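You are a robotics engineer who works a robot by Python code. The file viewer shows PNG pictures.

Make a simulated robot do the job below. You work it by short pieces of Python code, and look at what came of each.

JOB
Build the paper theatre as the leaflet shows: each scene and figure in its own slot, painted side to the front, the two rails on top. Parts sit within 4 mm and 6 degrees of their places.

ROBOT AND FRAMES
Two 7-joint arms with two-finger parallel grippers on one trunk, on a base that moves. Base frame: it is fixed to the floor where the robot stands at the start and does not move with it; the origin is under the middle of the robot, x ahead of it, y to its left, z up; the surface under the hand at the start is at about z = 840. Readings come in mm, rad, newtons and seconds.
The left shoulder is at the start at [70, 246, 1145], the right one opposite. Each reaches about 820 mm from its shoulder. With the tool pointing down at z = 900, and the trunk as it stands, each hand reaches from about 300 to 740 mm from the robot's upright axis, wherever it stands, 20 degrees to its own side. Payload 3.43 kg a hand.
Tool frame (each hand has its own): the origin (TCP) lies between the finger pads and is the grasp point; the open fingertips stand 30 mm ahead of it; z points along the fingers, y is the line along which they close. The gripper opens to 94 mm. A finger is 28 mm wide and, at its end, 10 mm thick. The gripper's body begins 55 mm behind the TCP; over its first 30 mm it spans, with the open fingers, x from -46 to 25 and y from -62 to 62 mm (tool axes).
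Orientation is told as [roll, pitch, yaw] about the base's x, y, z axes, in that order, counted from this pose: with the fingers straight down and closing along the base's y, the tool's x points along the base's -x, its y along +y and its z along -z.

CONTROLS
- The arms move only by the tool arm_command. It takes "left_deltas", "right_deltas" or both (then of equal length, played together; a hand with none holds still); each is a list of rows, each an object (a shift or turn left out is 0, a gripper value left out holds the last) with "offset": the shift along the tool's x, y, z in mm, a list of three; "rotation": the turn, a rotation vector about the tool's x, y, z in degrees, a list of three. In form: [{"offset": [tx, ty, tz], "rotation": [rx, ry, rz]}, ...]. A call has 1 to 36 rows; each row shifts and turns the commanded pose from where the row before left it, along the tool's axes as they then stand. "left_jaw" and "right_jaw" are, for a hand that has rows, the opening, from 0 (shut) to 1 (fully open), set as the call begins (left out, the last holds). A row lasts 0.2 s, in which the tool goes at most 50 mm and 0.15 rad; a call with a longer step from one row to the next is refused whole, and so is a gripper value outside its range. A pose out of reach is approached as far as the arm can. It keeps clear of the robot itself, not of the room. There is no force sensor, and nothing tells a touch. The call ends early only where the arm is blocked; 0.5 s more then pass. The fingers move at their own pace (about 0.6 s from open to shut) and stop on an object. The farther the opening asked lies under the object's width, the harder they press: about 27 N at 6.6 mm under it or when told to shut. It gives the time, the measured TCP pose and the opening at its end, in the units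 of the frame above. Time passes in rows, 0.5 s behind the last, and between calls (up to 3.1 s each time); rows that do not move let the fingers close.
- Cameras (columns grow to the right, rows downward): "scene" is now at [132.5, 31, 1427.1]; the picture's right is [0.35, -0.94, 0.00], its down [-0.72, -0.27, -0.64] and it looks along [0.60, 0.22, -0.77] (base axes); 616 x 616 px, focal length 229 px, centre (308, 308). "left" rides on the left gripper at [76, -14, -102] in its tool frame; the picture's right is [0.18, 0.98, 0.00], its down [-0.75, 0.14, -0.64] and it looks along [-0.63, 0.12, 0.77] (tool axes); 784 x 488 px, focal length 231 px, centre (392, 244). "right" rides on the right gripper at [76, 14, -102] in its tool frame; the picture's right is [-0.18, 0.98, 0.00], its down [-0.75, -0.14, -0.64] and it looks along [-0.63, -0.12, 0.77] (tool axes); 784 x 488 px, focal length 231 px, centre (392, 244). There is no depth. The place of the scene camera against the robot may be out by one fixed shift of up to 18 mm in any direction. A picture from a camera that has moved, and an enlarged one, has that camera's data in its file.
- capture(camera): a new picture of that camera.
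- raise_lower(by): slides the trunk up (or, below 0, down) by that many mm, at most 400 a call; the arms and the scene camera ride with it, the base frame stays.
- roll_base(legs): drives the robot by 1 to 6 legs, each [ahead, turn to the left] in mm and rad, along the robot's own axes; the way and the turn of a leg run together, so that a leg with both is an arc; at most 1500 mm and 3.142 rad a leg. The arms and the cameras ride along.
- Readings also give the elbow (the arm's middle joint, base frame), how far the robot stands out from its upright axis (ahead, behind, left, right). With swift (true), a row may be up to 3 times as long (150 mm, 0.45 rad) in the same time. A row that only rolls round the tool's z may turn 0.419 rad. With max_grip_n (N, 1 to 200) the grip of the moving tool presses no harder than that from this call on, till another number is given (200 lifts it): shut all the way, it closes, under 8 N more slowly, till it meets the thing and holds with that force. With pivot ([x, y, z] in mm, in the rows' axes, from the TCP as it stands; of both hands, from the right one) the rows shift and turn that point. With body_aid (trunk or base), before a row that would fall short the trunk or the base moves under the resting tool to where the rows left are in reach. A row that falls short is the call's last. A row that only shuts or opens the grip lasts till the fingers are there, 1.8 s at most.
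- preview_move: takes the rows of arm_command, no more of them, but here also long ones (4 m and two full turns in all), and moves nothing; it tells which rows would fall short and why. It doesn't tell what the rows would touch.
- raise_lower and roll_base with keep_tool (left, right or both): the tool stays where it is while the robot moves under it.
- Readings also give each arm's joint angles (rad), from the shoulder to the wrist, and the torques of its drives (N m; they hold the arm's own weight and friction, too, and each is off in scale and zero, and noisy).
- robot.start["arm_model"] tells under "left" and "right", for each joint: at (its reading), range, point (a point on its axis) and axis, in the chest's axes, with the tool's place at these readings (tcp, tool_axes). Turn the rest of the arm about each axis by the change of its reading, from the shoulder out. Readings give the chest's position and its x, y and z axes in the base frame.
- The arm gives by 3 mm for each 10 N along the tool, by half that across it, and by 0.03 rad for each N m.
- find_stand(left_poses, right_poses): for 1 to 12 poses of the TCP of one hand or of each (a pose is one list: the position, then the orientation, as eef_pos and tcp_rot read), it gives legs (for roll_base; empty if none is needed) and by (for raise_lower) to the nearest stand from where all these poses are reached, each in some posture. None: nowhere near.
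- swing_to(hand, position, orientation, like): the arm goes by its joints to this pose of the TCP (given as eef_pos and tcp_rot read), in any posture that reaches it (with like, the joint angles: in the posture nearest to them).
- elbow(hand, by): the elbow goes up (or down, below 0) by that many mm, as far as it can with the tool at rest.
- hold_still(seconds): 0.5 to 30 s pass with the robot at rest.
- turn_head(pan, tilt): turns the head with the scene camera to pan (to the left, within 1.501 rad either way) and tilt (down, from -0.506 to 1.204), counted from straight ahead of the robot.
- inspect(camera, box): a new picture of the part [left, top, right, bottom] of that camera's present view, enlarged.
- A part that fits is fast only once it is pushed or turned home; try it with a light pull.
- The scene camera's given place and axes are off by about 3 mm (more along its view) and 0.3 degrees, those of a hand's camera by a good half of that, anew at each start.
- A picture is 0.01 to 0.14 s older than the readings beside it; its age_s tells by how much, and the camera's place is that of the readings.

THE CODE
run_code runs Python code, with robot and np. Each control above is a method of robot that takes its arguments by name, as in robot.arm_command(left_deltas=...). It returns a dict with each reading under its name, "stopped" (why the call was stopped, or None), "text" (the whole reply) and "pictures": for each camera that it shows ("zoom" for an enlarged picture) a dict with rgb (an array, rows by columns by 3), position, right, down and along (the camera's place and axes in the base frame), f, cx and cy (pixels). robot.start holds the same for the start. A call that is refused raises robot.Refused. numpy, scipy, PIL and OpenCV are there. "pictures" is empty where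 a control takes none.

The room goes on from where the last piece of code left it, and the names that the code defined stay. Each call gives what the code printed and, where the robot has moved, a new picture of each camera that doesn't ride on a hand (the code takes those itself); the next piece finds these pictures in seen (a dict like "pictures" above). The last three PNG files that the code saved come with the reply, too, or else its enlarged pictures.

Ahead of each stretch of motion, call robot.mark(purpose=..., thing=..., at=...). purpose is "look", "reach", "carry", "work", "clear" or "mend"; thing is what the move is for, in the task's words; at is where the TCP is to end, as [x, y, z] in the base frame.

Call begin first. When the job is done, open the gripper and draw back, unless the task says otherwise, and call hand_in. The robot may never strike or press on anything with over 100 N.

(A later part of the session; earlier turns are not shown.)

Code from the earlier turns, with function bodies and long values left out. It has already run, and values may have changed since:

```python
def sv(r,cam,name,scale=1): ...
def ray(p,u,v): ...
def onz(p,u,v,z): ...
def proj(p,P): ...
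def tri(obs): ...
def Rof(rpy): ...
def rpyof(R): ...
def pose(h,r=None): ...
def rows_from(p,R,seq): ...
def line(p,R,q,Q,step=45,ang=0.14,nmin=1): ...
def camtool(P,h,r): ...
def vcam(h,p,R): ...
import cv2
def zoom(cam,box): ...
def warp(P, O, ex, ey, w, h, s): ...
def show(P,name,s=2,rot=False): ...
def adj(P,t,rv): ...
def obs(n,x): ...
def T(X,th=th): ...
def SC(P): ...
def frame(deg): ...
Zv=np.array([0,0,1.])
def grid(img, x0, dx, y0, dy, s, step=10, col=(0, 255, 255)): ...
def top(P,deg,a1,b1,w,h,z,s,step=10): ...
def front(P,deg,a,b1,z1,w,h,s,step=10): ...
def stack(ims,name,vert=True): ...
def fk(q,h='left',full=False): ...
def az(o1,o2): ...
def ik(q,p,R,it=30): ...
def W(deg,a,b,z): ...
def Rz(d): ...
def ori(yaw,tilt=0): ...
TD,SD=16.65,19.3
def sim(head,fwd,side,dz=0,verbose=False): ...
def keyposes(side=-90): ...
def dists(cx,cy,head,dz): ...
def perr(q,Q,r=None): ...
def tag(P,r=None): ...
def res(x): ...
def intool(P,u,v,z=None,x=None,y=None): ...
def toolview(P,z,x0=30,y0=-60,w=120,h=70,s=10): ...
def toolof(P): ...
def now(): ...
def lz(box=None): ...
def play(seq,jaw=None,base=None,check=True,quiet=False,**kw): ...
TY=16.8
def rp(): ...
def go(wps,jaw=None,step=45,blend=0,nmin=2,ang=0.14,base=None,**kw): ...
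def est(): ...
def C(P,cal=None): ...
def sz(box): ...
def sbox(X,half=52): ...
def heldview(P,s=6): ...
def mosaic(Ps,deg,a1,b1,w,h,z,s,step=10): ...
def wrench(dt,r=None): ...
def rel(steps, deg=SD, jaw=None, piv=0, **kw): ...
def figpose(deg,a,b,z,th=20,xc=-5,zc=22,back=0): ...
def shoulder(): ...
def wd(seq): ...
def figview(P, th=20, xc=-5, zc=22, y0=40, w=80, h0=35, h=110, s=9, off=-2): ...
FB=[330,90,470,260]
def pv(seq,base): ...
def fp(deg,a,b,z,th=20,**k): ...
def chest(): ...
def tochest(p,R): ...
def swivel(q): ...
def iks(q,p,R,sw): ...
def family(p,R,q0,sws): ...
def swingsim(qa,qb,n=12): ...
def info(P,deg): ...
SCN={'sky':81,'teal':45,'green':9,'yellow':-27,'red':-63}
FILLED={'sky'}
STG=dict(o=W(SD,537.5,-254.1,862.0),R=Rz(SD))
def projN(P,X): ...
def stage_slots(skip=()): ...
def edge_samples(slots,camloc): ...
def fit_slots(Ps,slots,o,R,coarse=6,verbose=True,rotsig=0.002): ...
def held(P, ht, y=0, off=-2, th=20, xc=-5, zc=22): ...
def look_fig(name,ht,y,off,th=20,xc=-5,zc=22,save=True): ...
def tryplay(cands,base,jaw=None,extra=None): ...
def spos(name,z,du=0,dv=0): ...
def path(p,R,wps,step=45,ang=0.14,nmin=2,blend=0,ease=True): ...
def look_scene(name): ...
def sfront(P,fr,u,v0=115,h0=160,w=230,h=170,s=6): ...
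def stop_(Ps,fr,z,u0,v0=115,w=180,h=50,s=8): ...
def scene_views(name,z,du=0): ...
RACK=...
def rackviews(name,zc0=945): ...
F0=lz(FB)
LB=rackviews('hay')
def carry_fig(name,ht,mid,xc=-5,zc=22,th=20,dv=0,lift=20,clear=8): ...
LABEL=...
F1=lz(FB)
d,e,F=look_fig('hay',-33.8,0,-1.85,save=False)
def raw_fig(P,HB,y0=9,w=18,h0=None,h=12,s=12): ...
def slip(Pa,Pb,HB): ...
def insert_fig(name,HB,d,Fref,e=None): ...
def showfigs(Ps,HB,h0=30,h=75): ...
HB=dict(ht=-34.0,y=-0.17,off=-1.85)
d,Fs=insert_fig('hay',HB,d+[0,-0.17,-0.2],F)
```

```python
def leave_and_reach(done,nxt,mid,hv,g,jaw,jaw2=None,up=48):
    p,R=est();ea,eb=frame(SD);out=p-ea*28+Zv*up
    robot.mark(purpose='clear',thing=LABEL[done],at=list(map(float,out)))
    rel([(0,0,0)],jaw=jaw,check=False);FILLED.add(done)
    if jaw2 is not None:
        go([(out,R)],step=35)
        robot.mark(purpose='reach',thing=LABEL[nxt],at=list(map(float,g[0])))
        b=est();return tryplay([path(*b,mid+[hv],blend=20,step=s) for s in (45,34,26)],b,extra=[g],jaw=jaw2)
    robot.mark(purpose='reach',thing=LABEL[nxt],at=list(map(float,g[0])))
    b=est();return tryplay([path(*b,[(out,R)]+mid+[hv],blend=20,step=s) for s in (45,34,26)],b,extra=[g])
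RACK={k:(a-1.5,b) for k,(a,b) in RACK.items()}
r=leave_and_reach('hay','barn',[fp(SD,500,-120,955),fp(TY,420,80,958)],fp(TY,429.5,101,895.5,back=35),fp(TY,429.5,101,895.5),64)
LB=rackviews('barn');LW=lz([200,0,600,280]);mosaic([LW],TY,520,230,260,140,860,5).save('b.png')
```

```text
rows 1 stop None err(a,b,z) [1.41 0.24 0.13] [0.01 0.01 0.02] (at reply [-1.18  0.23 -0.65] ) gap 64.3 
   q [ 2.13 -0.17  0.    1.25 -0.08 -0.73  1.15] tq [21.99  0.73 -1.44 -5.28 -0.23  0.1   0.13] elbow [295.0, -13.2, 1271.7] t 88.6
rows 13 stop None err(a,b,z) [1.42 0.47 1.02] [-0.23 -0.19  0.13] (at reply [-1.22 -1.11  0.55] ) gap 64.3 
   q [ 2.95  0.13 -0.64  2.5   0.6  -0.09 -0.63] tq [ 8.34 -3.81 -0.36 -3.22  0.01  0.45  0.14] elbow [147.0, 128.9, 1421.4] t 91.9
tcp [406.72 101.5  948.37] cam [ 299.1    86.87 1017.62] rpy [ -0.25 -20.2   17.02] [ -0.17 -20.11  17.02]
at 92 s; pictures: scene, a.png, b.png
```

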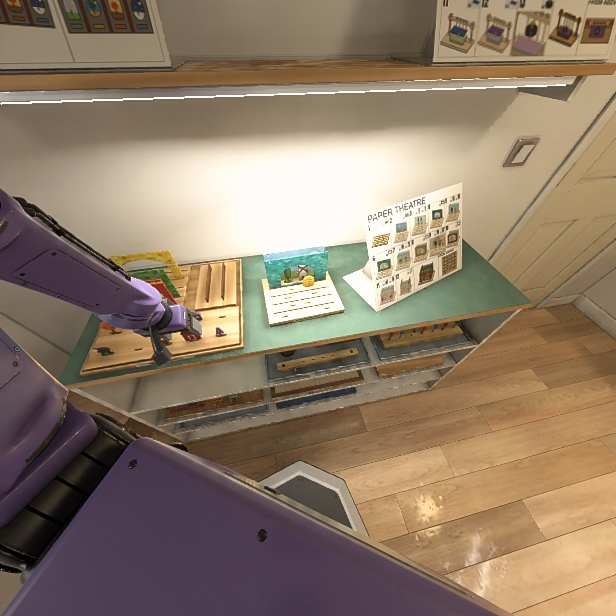

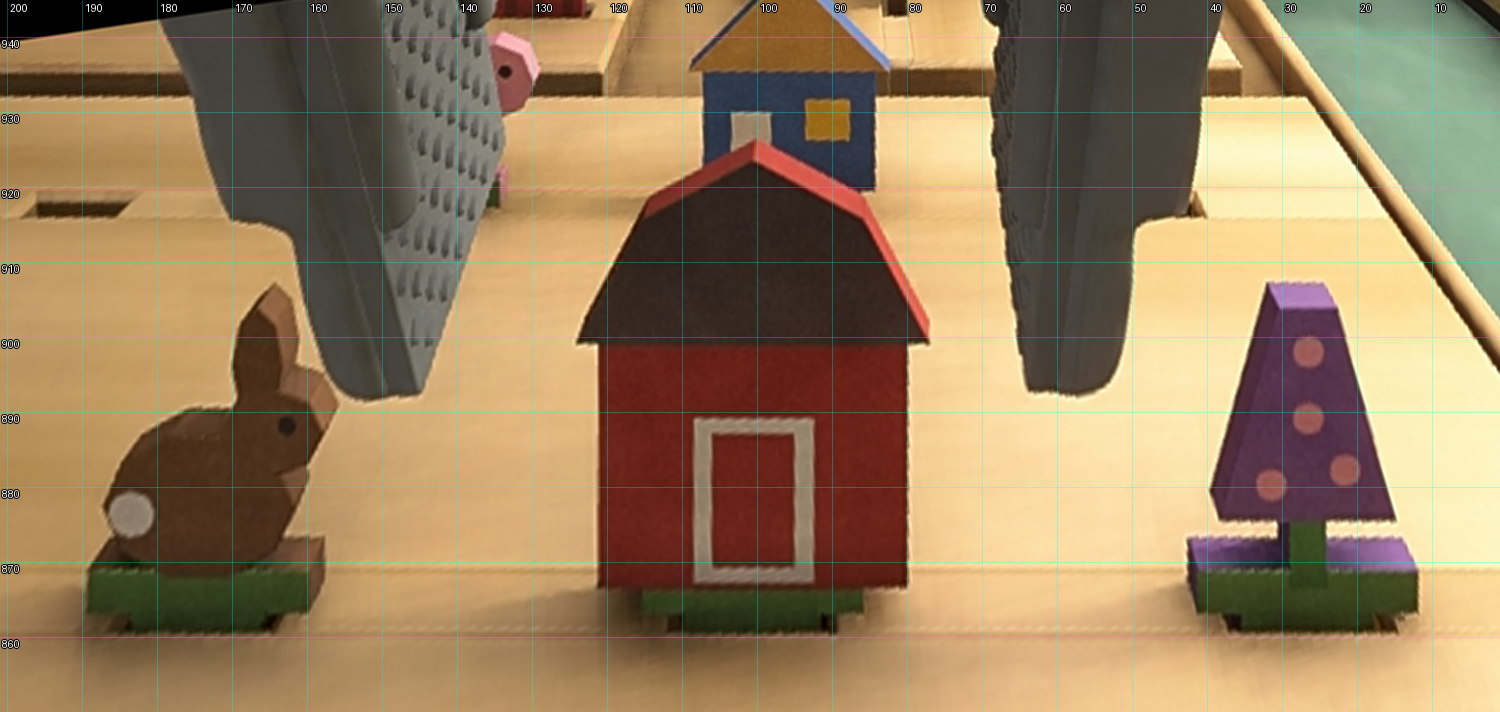

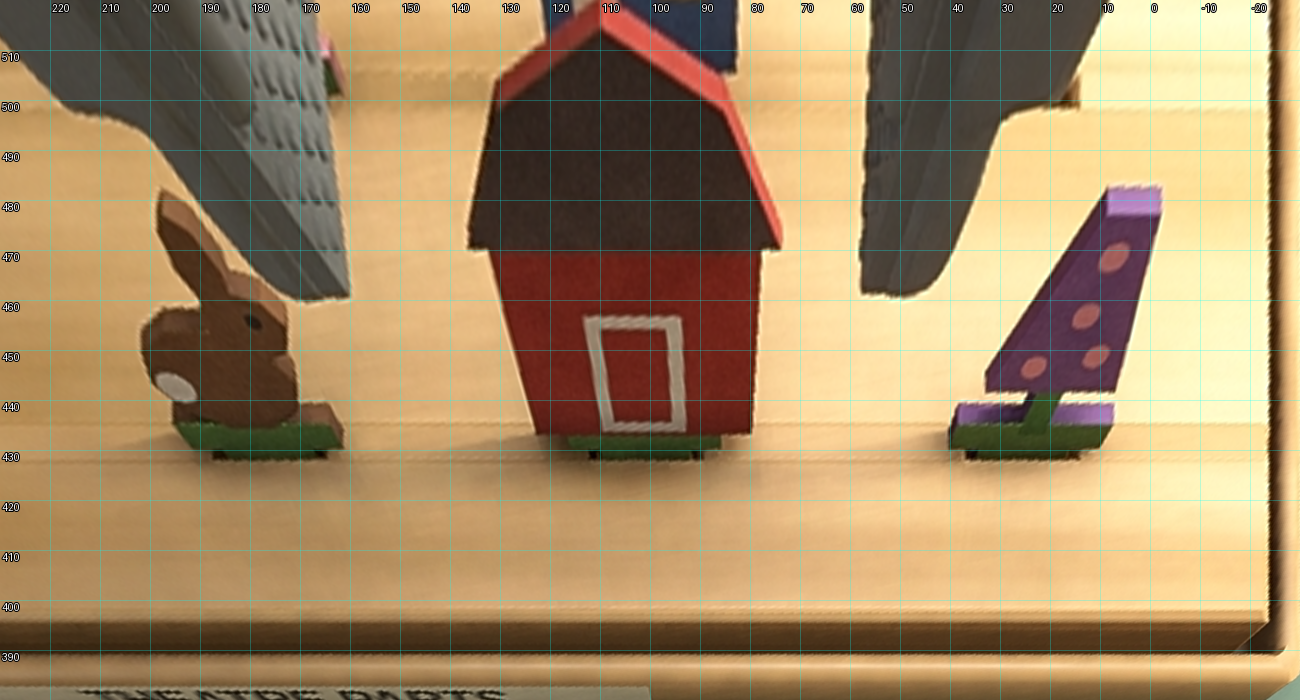

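```python
r=go([fp(TY,431.35,100.75,897.3)],jaw=56,step=14,base=LB['tool'])
F0=lz([310,90,490,260]);LB=rackviews('barn')
figview(F0,y0=35,w=70,h0=30,h=80).save('b.png')
```

```text
rows 4 stop None err(a,b,z) [ 0.12 -1.32 -1.39] [0.32 0.35 0.19] (at reply [-0.95 -1.57  0.04] ) gap 56.0 
   q [ 2.84  0.25 -0.59  2.43  0.56  0.02 -0.66] tq [ 8.77 -3.71 -0.21 -3.16 -0.18  0.45  0.07] elbow [183.8, 156.5, 1402.4] t 93.1
tcp [419.27  99.43 914.88] cam [312.34  84.02 985.02] rpy [  0.33 -19.65  16.88] [  0.4  -19.6   16.79]
at 93 s; pictures: scene, a.png, b.png
```

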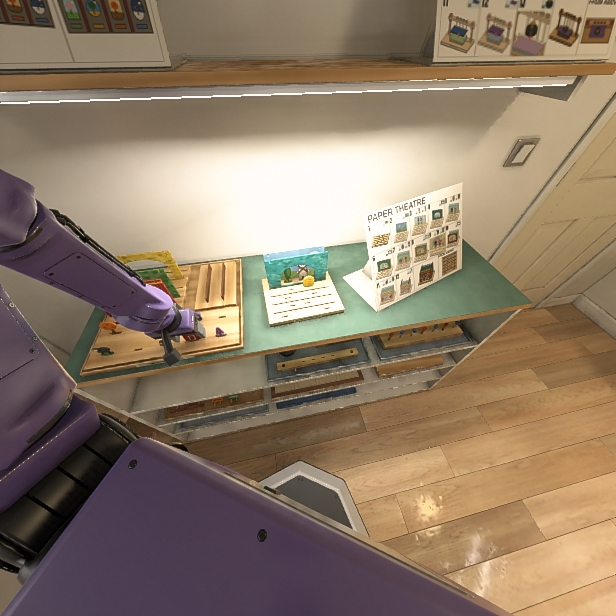

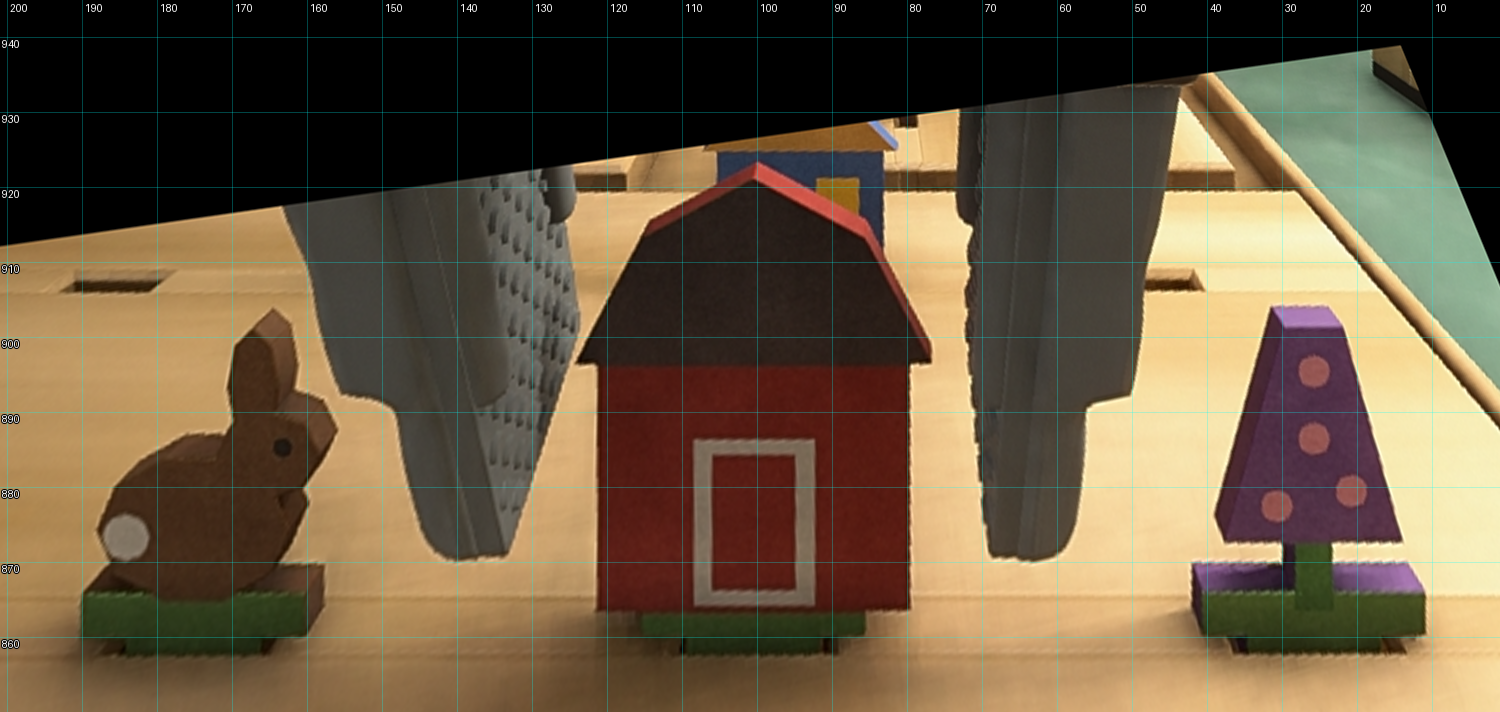

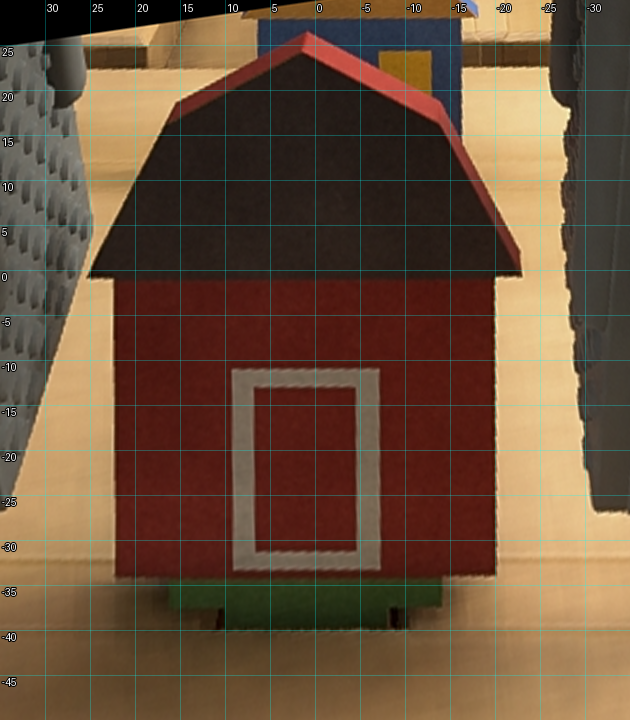

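```python
r=rel([(-0.8,1.1,0,-0.25,-0.25,0),(0,0,0)],deg=TY,piv=19,jaw=52)
F0=lz([310,90,490,260]);LB=rackviews('barn')
figview(F0,y0=35,w=70,h0=30,h=80,off=-2.6).save('b.png')
```

```text
rows 2 stop None err(a,b,z) [ 0.69  1.05 -0.88] [-0.32 -0.18  0.02] (at reply [-1.43  0.72  1.01] ) gap 52.4 
   q [ 2.86  0.28 -0.61  2.44  0.55  0.04 -0.67] tq [ 9.39 -4.03 -0.39 -2.99 -0.15  0.24  0.05] elbow [177.9, 166.5, 1401.7] t 93.8
tcp [418.53 101.54 914.71] cam [311.09  86.8  984.22] rpy [ -0.24 -20.06  17.06] [ -0.06 -20.05  17.07]
at 94 s; pictures: scene, a.png, b.png
```

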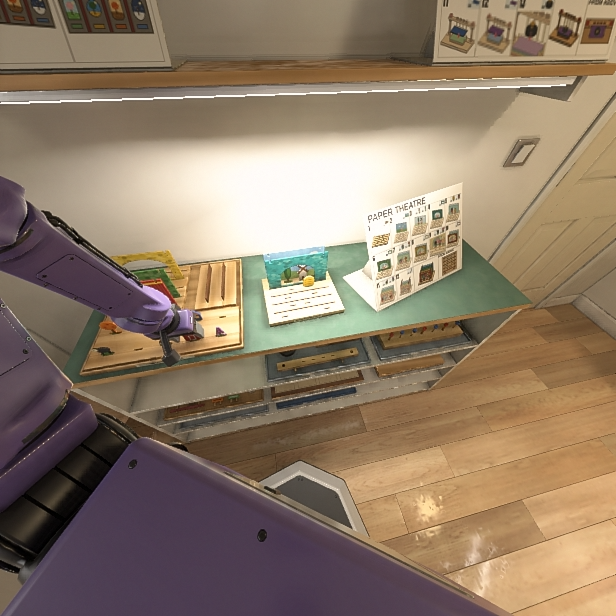

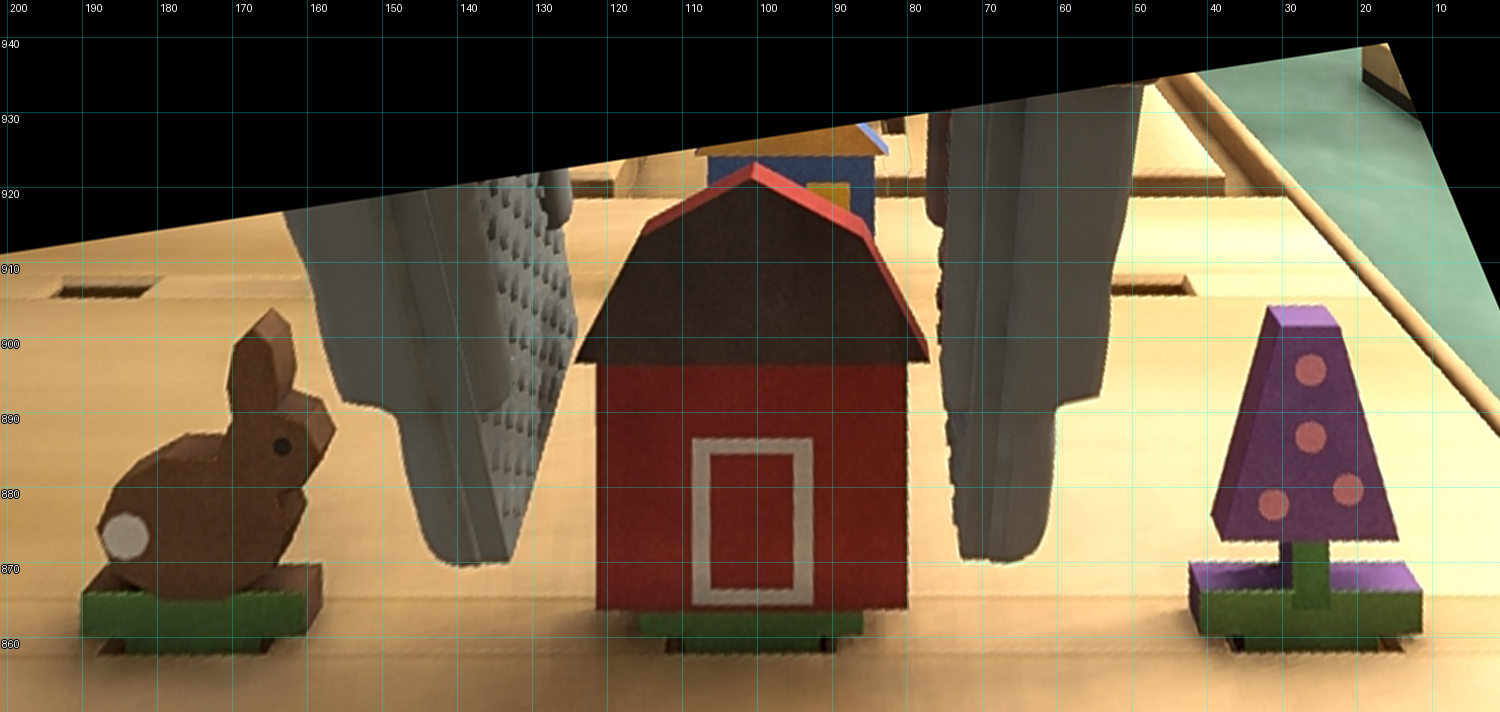

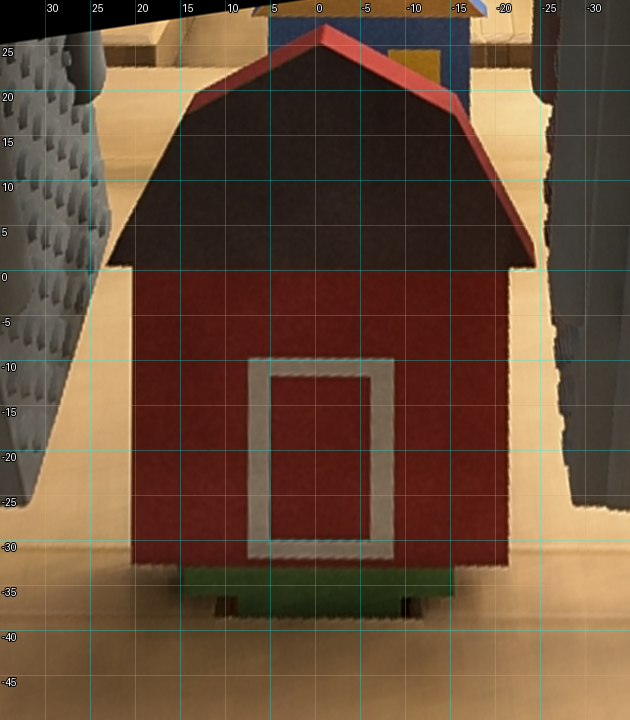

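```python
FB=[310,90,490,260]
r=rel([(0,-0.35,0)],deg=TY,jaw=0)
F1=lz(FB)
r=carry_fig('barn',-50.6,[fp(TY,462,80,945),fp(TY,480,0,948),fp(SD,530,-170,948)])
d,e,F=look_fig('barn',-50.6,0,-2.5,save=False)
stack([figview(P,y0=35,w=70,h0=25,h=90,off=-2.5) for P in (F1,F)],'a.png',vert=False)
```

```text
rows 1 stop None err(a,b,z) [-0.14 -1.18 -1.02] [-0.07 -0.18 -0.13] (at reply [-0.63 -1.11 -0.85] ) gap 46.5 
   q [ 2.86  0.28 -0.61  2.44  0.55  0.05 -0.67] tq [ 8.53 -3.81 -0.54 -3.16 -0.03  0.18  0.11] elbow [177.9, 166.5, 1401.7] t 94.6
rows 14 stop None err(a,b,z) [-0.58  0.38  1.23] [-0.03 -0.13 -0.18] (at reply [-3.06 -0.48  1.24] ) gap 46.5 
   q [ 2.33 -0.13 -0.07  1.5   0.02 -0.64  0.95] tq [20.33  0.41 -1.97 -4.98 -0.21  0.34  0.11] elbow [267.0, 2.6, 1320.4] t 98.9
fit n [(197, 56)] med 0.045 o [ 538.4  -253.86  862.47] rpy [-0.    0.01 19.29]
barn tab offset [-2.6   0.63  8.4 ] turn [-0.02 -0.14 -0.17]
at 99 s; pictures: scene, a.png
```

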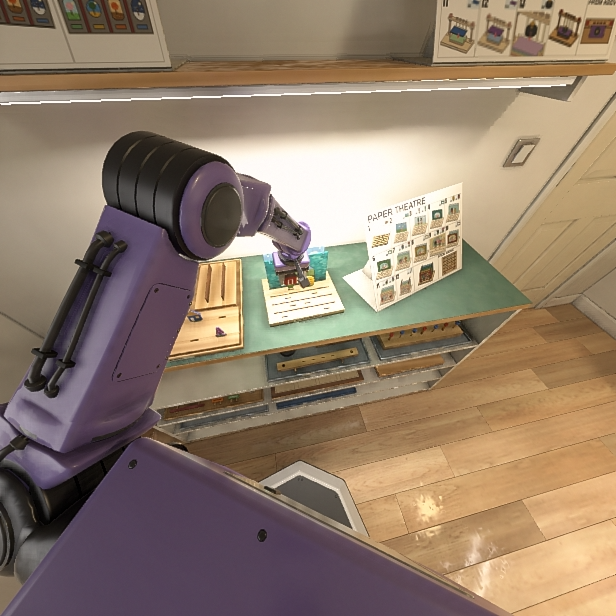

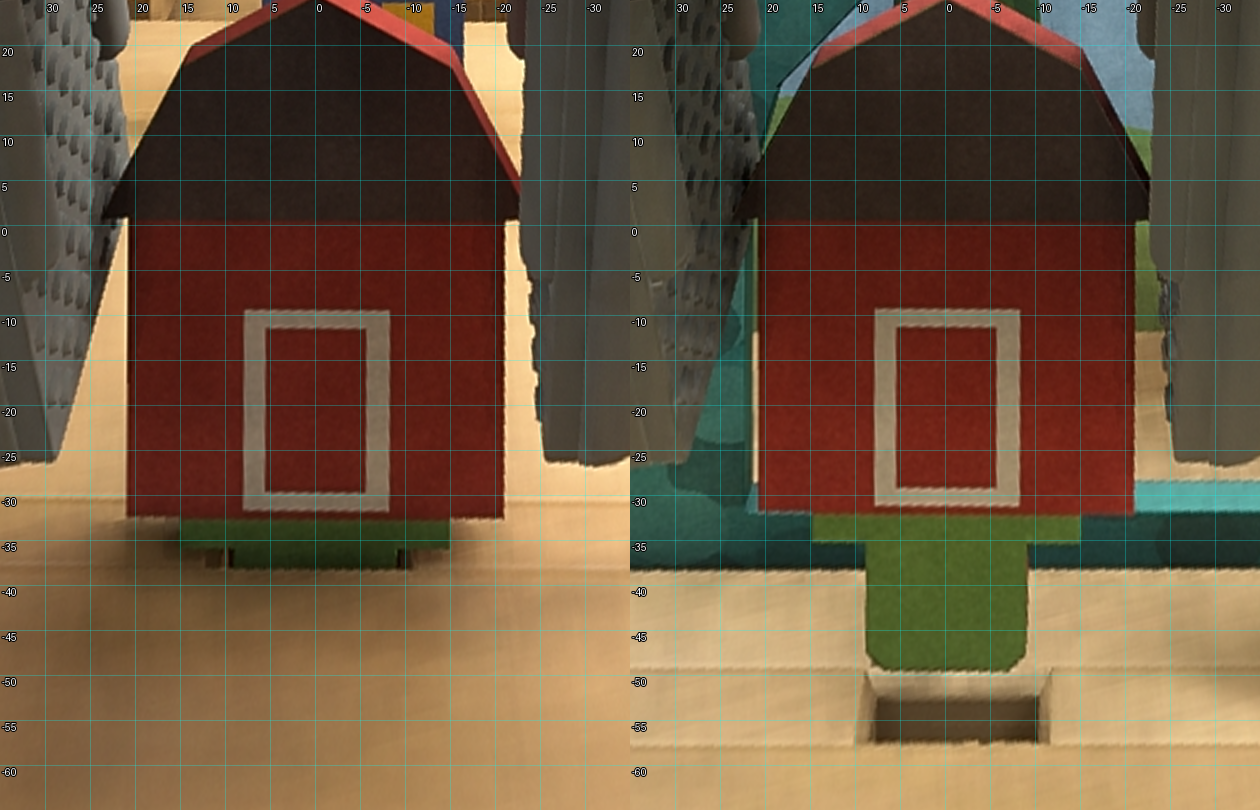

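```python
HB=dict(ht=-50.4,y=-0.22,off=-1.75)
d,Fs=insert_fig('barn',HB,d+[0.75,-0.22,0.2],F,e=np.array([0,-0.8,0]))
showfigs(Fs,HB,h0=25,h=80)
```

```text
rows 2 stop None err(a,b,z) [ 1.02  0.23 -0.48] [ 0.18  0.2  -0.02] (at reply [-0.21 -0.15 -0.09] ) gap 46.5 
   q [ 2.3  -0.12 -0.06  1.47  0.02 -0.67  0.95] tq [20.52  0.23 -2.04 -5.02 -0.29  0.37  0.14] elbow [276.1, 7.9, 1314.9] t 99.7
fit n [(189, 51)] med 0.04 o [ 537.19 -254.24  861.78] rpy [ 0.    0.07 19.33]
barn tab offset [0.46 0.44 2.8 ] turn [ 0.17  0.89 -0.21]
rows 3 stop None err(a,b,z) [-0.24 -0.26  1.69] [ 0.07 -0.41  0.07] (at reply [-1.44 -0.72  1.19] ) gap 46.5 
   q [ 2.29 -0.13 -0.07  1.47  0.02 -0.64  0.95] tq [18.01  0.09 -1.17 -3.87  0.03  0.03  0.08] elbow [275.0, -0.0, 1311.6] t 100.6
fit n [(190, 44)] med 0.05 o [ 536.94 -253.59  862.99] rpy [ 0.07  0.13 19.29]
barn tab offset [-0.1  -0.86 -3.25] turn [ 0.23  0.43 -0.09]
slip (array([0., 0.]), 1.0)
rows 2 stop None err(a,b,z) [ 1.15 -0.38 -0.65] [-0.04  0.22 -0.18] (at reply [-0.51  0.59 -1.  ] ) gap 46.5 
   q [ 2.26 -0.12 -0.07  1.46  0.02 -0.63  0.95] tq [18.89  0.18 -1.78 -4.51 -0.13  0.29  0.14] elbow [279.4, 3.4, 1305.7] t 101.4
fit n [(185, 44)] med 0.049 o [ 537.24 -254.43  861.99] rpy [-0.    0.01 19.25]
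barn tab offset [ -0.1   -0.13 -13.86] turn [ 0.23  0.78 -0.19]
slip (array([0.  , 0.08]), 0.96)
at 101 s; pictures: scene, a.png
```

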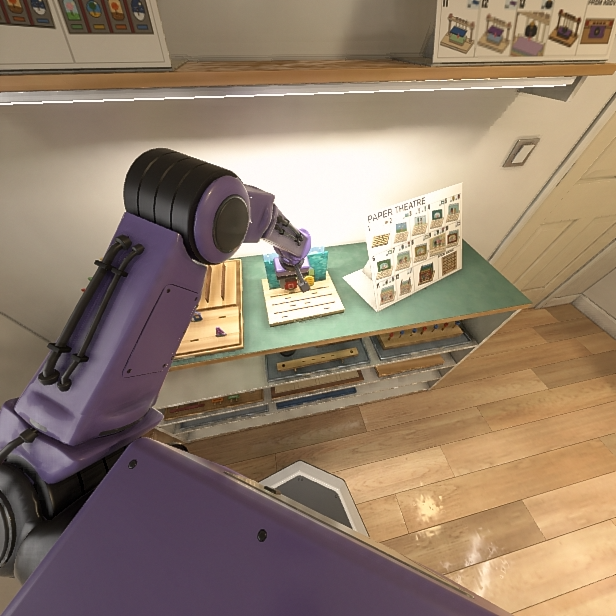

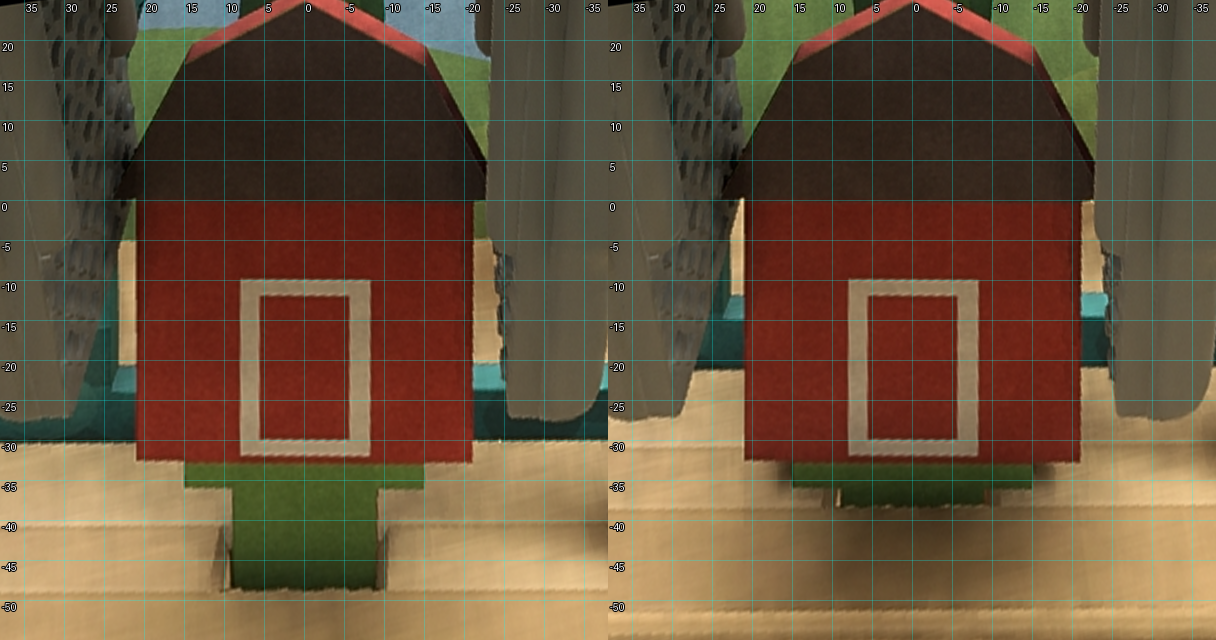

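```python
LABEL.update({'green':'green scene','yellow':'yellow scene','red':'red front scene'})
hv=(W(TY,615,264.5,1033),ori(TY-90));g=(W(TY,615.5,264.5,992),ori(TY-90))
r=leave_and_reach('barn','green',[(W(SD,510,-130,1010),ori(TY-12,10)),(W(TY,540,70,1042),ori(TY-55,0)),(W(TY,600,235,1040),ori(TY-90))],hv,g,52)
def tray_top(a):
    LB=lz([240,0,540,190]);LC=lz([250,130,490,300])
    mosaic([LB,LC],TY,a+60,385,240,120,979.5,6).save('b.png');info(LB,TY);return LB
LB=tray_top(615)
SA=sz(sbox(W(SD,560,-254,900),45));show(SA,'a.png',1.3)
```

```text
rows 1 stop None err(a,b,z) [ 0.3  -0.64 -3.03] [ 0.05 -0.16  0.06] (at reply [-1.24  0.51 -1.67] ) gap 51.4 
   q [ 2.26 -0.13 -0.07  1.47  0.02 -0.62  0.95] tq [21.54  0.79 -1.91 -4.96 -0.12  0.14  0.08] elbow [282.2, 1.9, 1305.4] t 102.2
rows 17 stop None err(a,b,z) [ 3.01 -0.62 -1.09] [-0.23  0.05  0.08] (at reply [ 0.97 -1.54  0.8 ] ) gap 51.4 
   q [ 2.77  1.   -0.23  1.06 -0.29 -1.62 -1.09] tq [ 11.1  -10.46   4.54  -4.54  -0.16   0.17   0.06] elbow [203.3, 317.3, 1274.6] t 106.1
tcp [ 618.02  263.94 1031.91] cam [ 603.33  341.48 1133.71] rpy [ -0.04  -0.23 -73.12] [ -0.11  -0.06 -73.22]
at 106 s; pictures: scene, b.png, a.png
```

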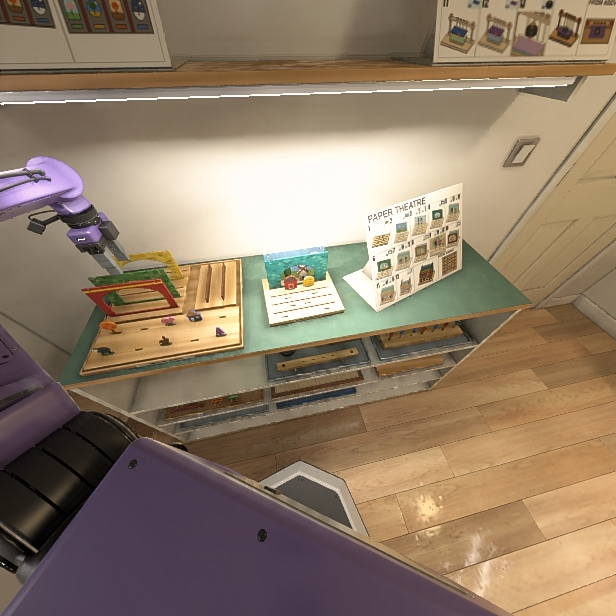

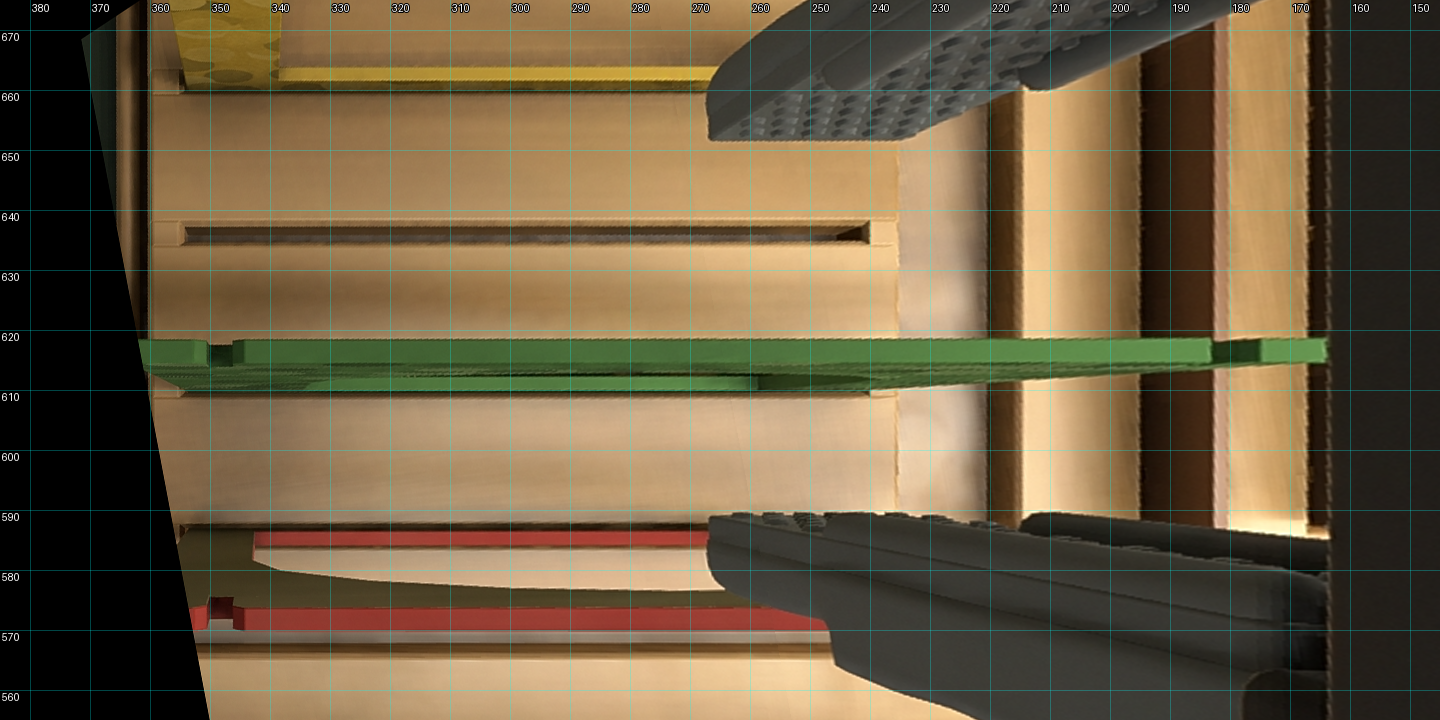

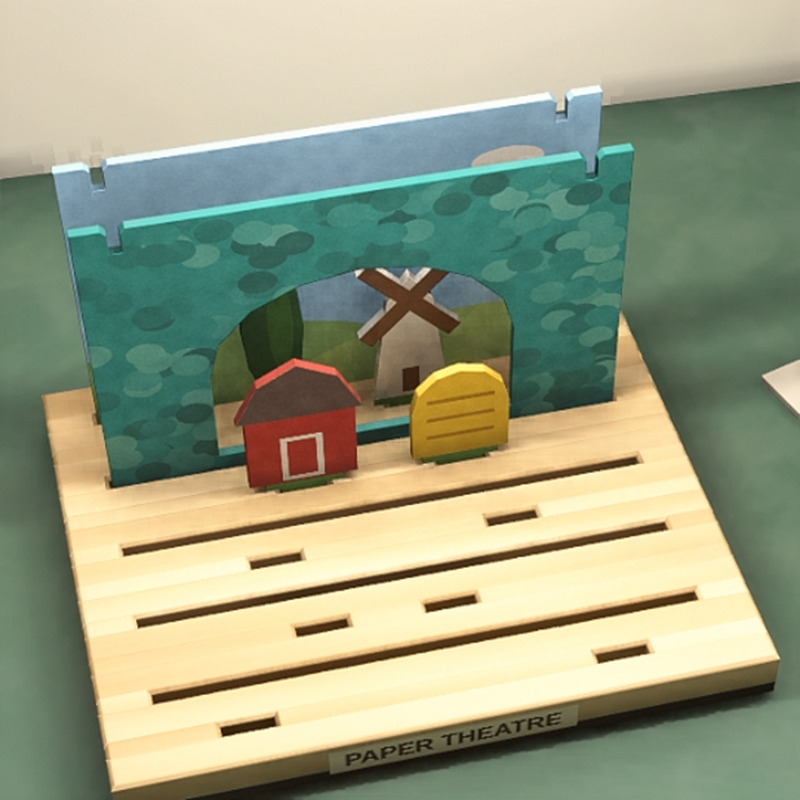

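```python
r=go([(W(TY,616.5,263.4,1014),ori(TY-90)),(W(TY,616.5,263.4,991),ori(TY-90))],jaw=16,step=16,base=LB['tool'])
LB=lz([300,0,520,200]);toolview(LB,12,x0=105,y0=-55,w=80,h=105,s=8).save('a.png');info(LB,TY)
```

```text
rows 4 stop None err(a,b,z) [-0.99  2.3   2.04] [-0.2   0.15 -0.05] (at reply [-1.54  2.87  1.1 ] ) gap 15.1 
   q [ 2.72  1.04 -0.23  1.09 -0.34 -1.51 -1.12] tq [ 11.13 -10.38   4.76  -4.48  -0.17   0.14   0.07] elbow [204.3, 322.1, 1264.3] t 107.3
tcp [615.46 265.68 993.04] cam [ 601.13  343.19 1094.91] rpy [ -0.15  -0.2  -73.25] [ -0.23  -0.06 -73.34]
at 107 s; pictures: scene, a.png
```

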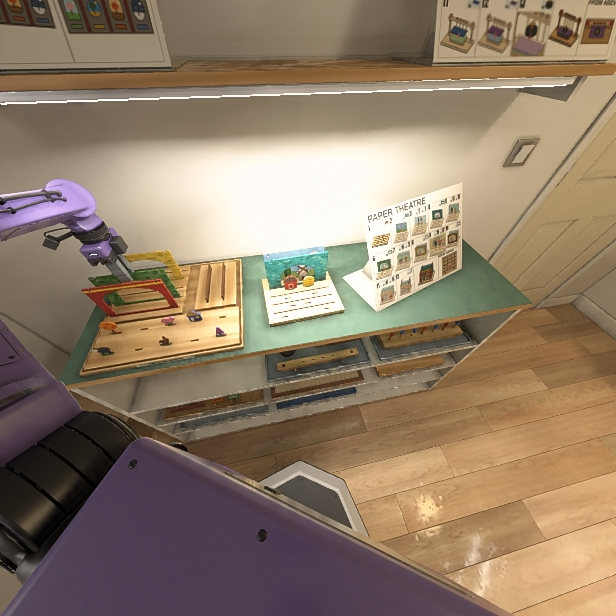

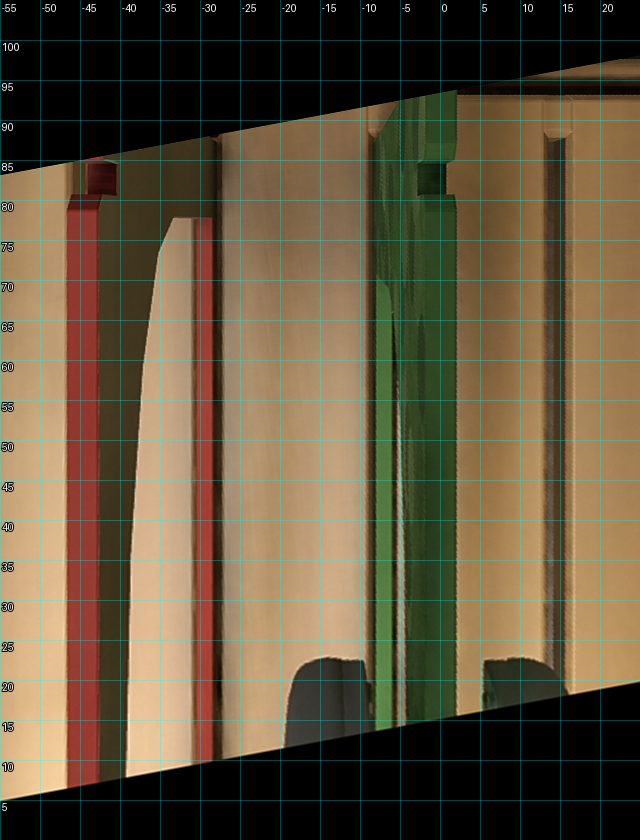

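```python
r=rel([(0,0,0)],deg=TY,jaw=0)
def carry_scene(name,mid,dv=0):
    b=est();p,R=b;ea,eb=frame(TY);a_,b_,_=spos(name,0,dv=dv)
    robot.mark(purpose='carry',thing=LABEL[name],at=list(map(float,W(SD,a_,b_,994))))
    end=[(W(SD,a_-18,b_+8,1036),ori(SD-90)),(W(SD,a_,b_,1020),ori(SD-90))]
    cs=[path(p,R,[(p+Zv*20,R)],step=10,ease=False)+path(p+Zv*20,R,[(p+Zv*50,R)]+mid+end,blend=22,step=s) for s in (45,36,28)]
    return tryplay(cs,b,extra=[(W(SD,a_,b_,z),ori(SD-90)) for z in (1005,993)])
p,R=est();ea,eb=frame(TY)
STG['o']=W(SD,537.2,-254,861.8)
r=carry_scene('green',[(p+Zv*53-eb*245,R),(W(SD,535,-15,1045),ori(SD-90))],dv=2)
LB,LC,SA,fl,fs=look_scene('green')
def sv2(name,zb=146.3):
    p,R=LB['tool'];d=fl[1].T@(p+R@[0,0,zb]-fl[0])-[SCN[name],0,0];print(d);scene_views(name,d[2],d[0])
sv2('green')
```

```text
rows 1 stop None err(a,b,z) [ 0.42 -0.32  0.38] [-0.07 -0.07  0.04] (at reply [-0.18  0.26 -0.57] ) gap 2.8 
   q [ 2.72  1.04 -0.23  1.09 -0.34 -1.51 -1.12] tq [ 11.89 -10.56   4.24  -4.16  -0.08   0.01   0.08] elbow [204.3, 322.1, 1264.3] t 107.8
rows 19 stop None err(a,b,z) [ 0.01 -4.09 -3.14] [0.24 0.08 0.04] (at reply [-1.87 -3.16 -3.3 ] ) gap 2.8 
   q [ 2.23  0.16  0.3   1.07  0.05 -1.44 -0.36] tq [22.13 -0.52  1.76 -5.73 -0.1   0.14  0.06] elbow [305.1, 71.1, 1298.2] t 112.2
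fit n [(134, 39), (115, 32)] med 0.037 o [ 537.6  -254.61  861.81] rpy [ 0.07 -0.02 19.39]
TCP vs slot [ -0.41  -1.32 155.05] tool bottom pt [-0.67 -0.87  9.05] turn [ 0.18  0.1  -0.05]
fit n [(192, 60)] med 0.112 o [ 534.12 -253.77  861.17] rpy [-0.   -0.   19.38]
[-0.67 -0.87  8.75]
at 112 s; pictures: scene, a.png, b.png
```

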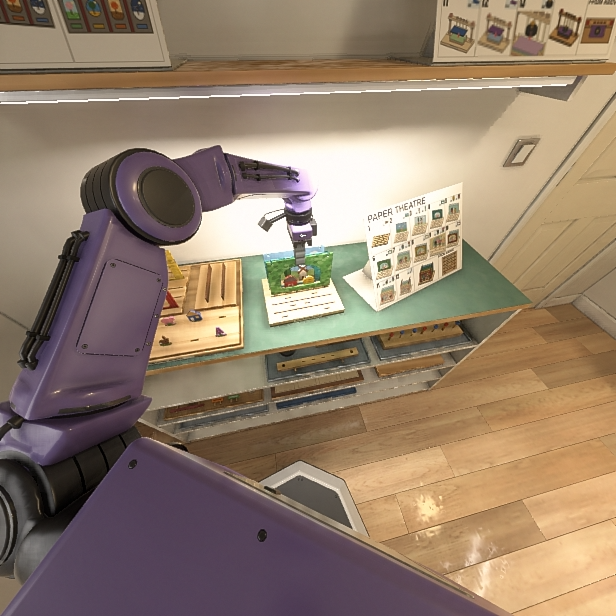

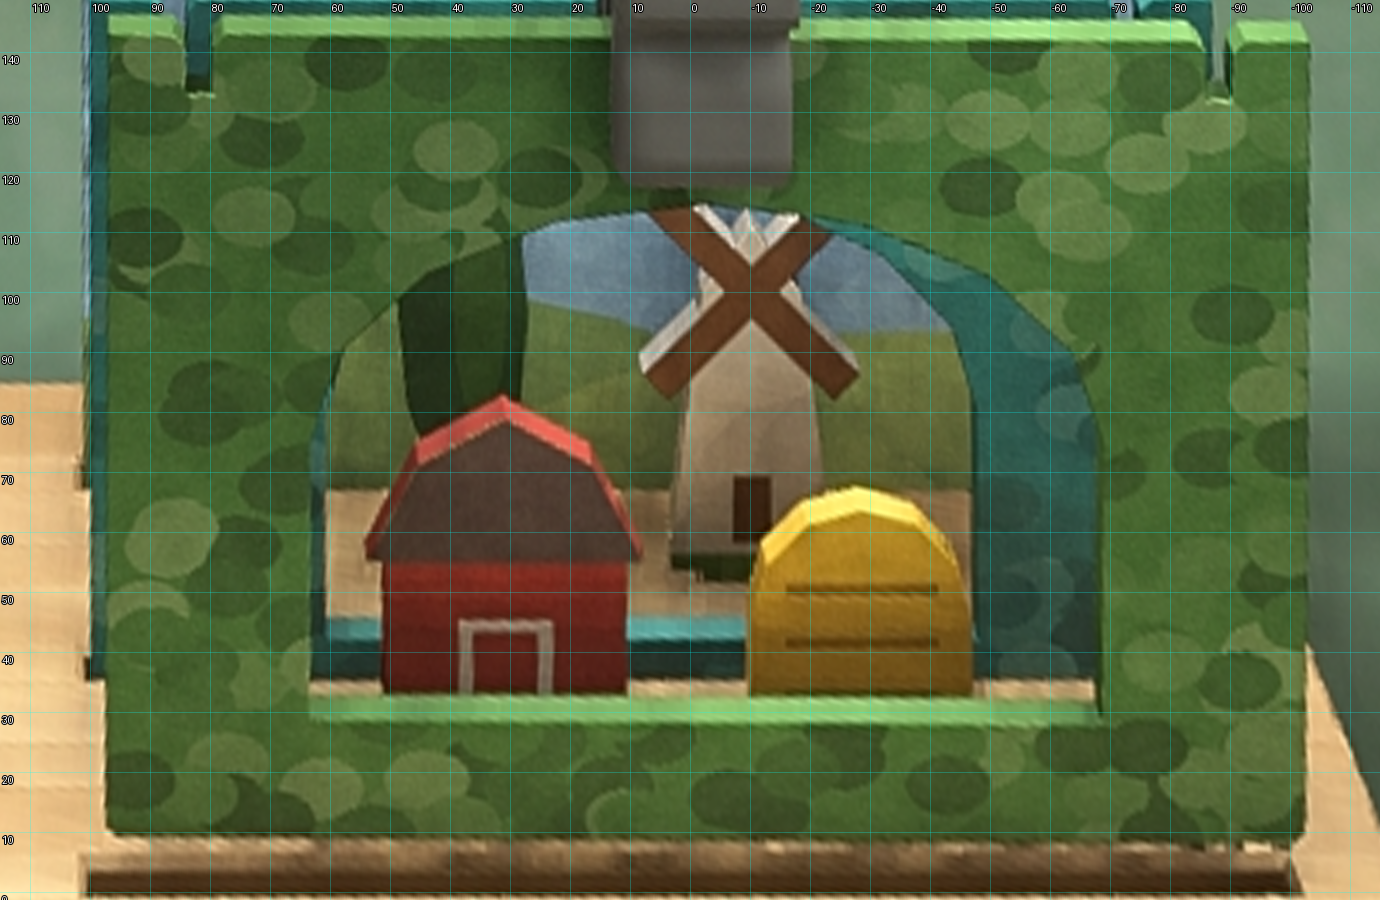

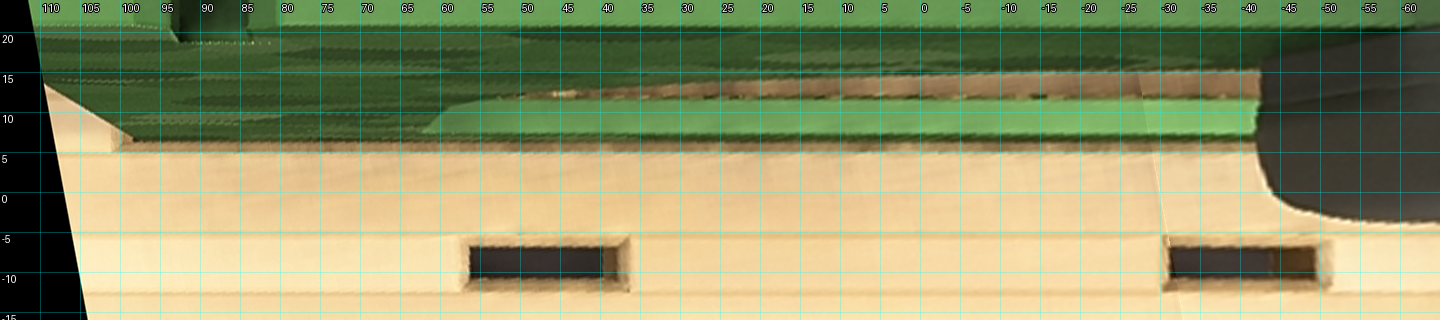

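```python
r=rel([(0.4,1.7,-3,-0.25,0,0),(0,0.2,-2.5)],piv=146)
LB,LC,SA,fl,fs=look_scene('green');sv2('green')
```

```text
rows 2 stop None err(a,b,z) [0.19 0.3  0.83] [ 0.28 -0.05 -0.02] (at reply [-1.17  0.2   0.72] ) gap 2.8 
   q [ 2.23  0.17  0.29  1.09  0.04 -1.42 -0.37] tq [22.44 -0.52  1.85 -5.28 -0.17  0.14  0.06] elbow [303.9, 74.7, 1298.7] t 113.0
fit n [(130, 36), (117, 36)] med 0.031 o [ 537.12 -253.73  862.4 ] rpy [ 0.1  -0.04 19.38]
TCP vs slot [ -0.24   1.2  149.7 ] tool bottom pt [-0.29  1.71  3.7 ] turn [ 0.2   0.02 -0.08]
fit n [(192, 61)] med 0.109 o [ 533.84 -253.75  861.41] rpy [-0.   -0.   19.39]
[-0.29  1.71  3.4 ]
at 113 s; pictures: scene, a.png, b.png
```

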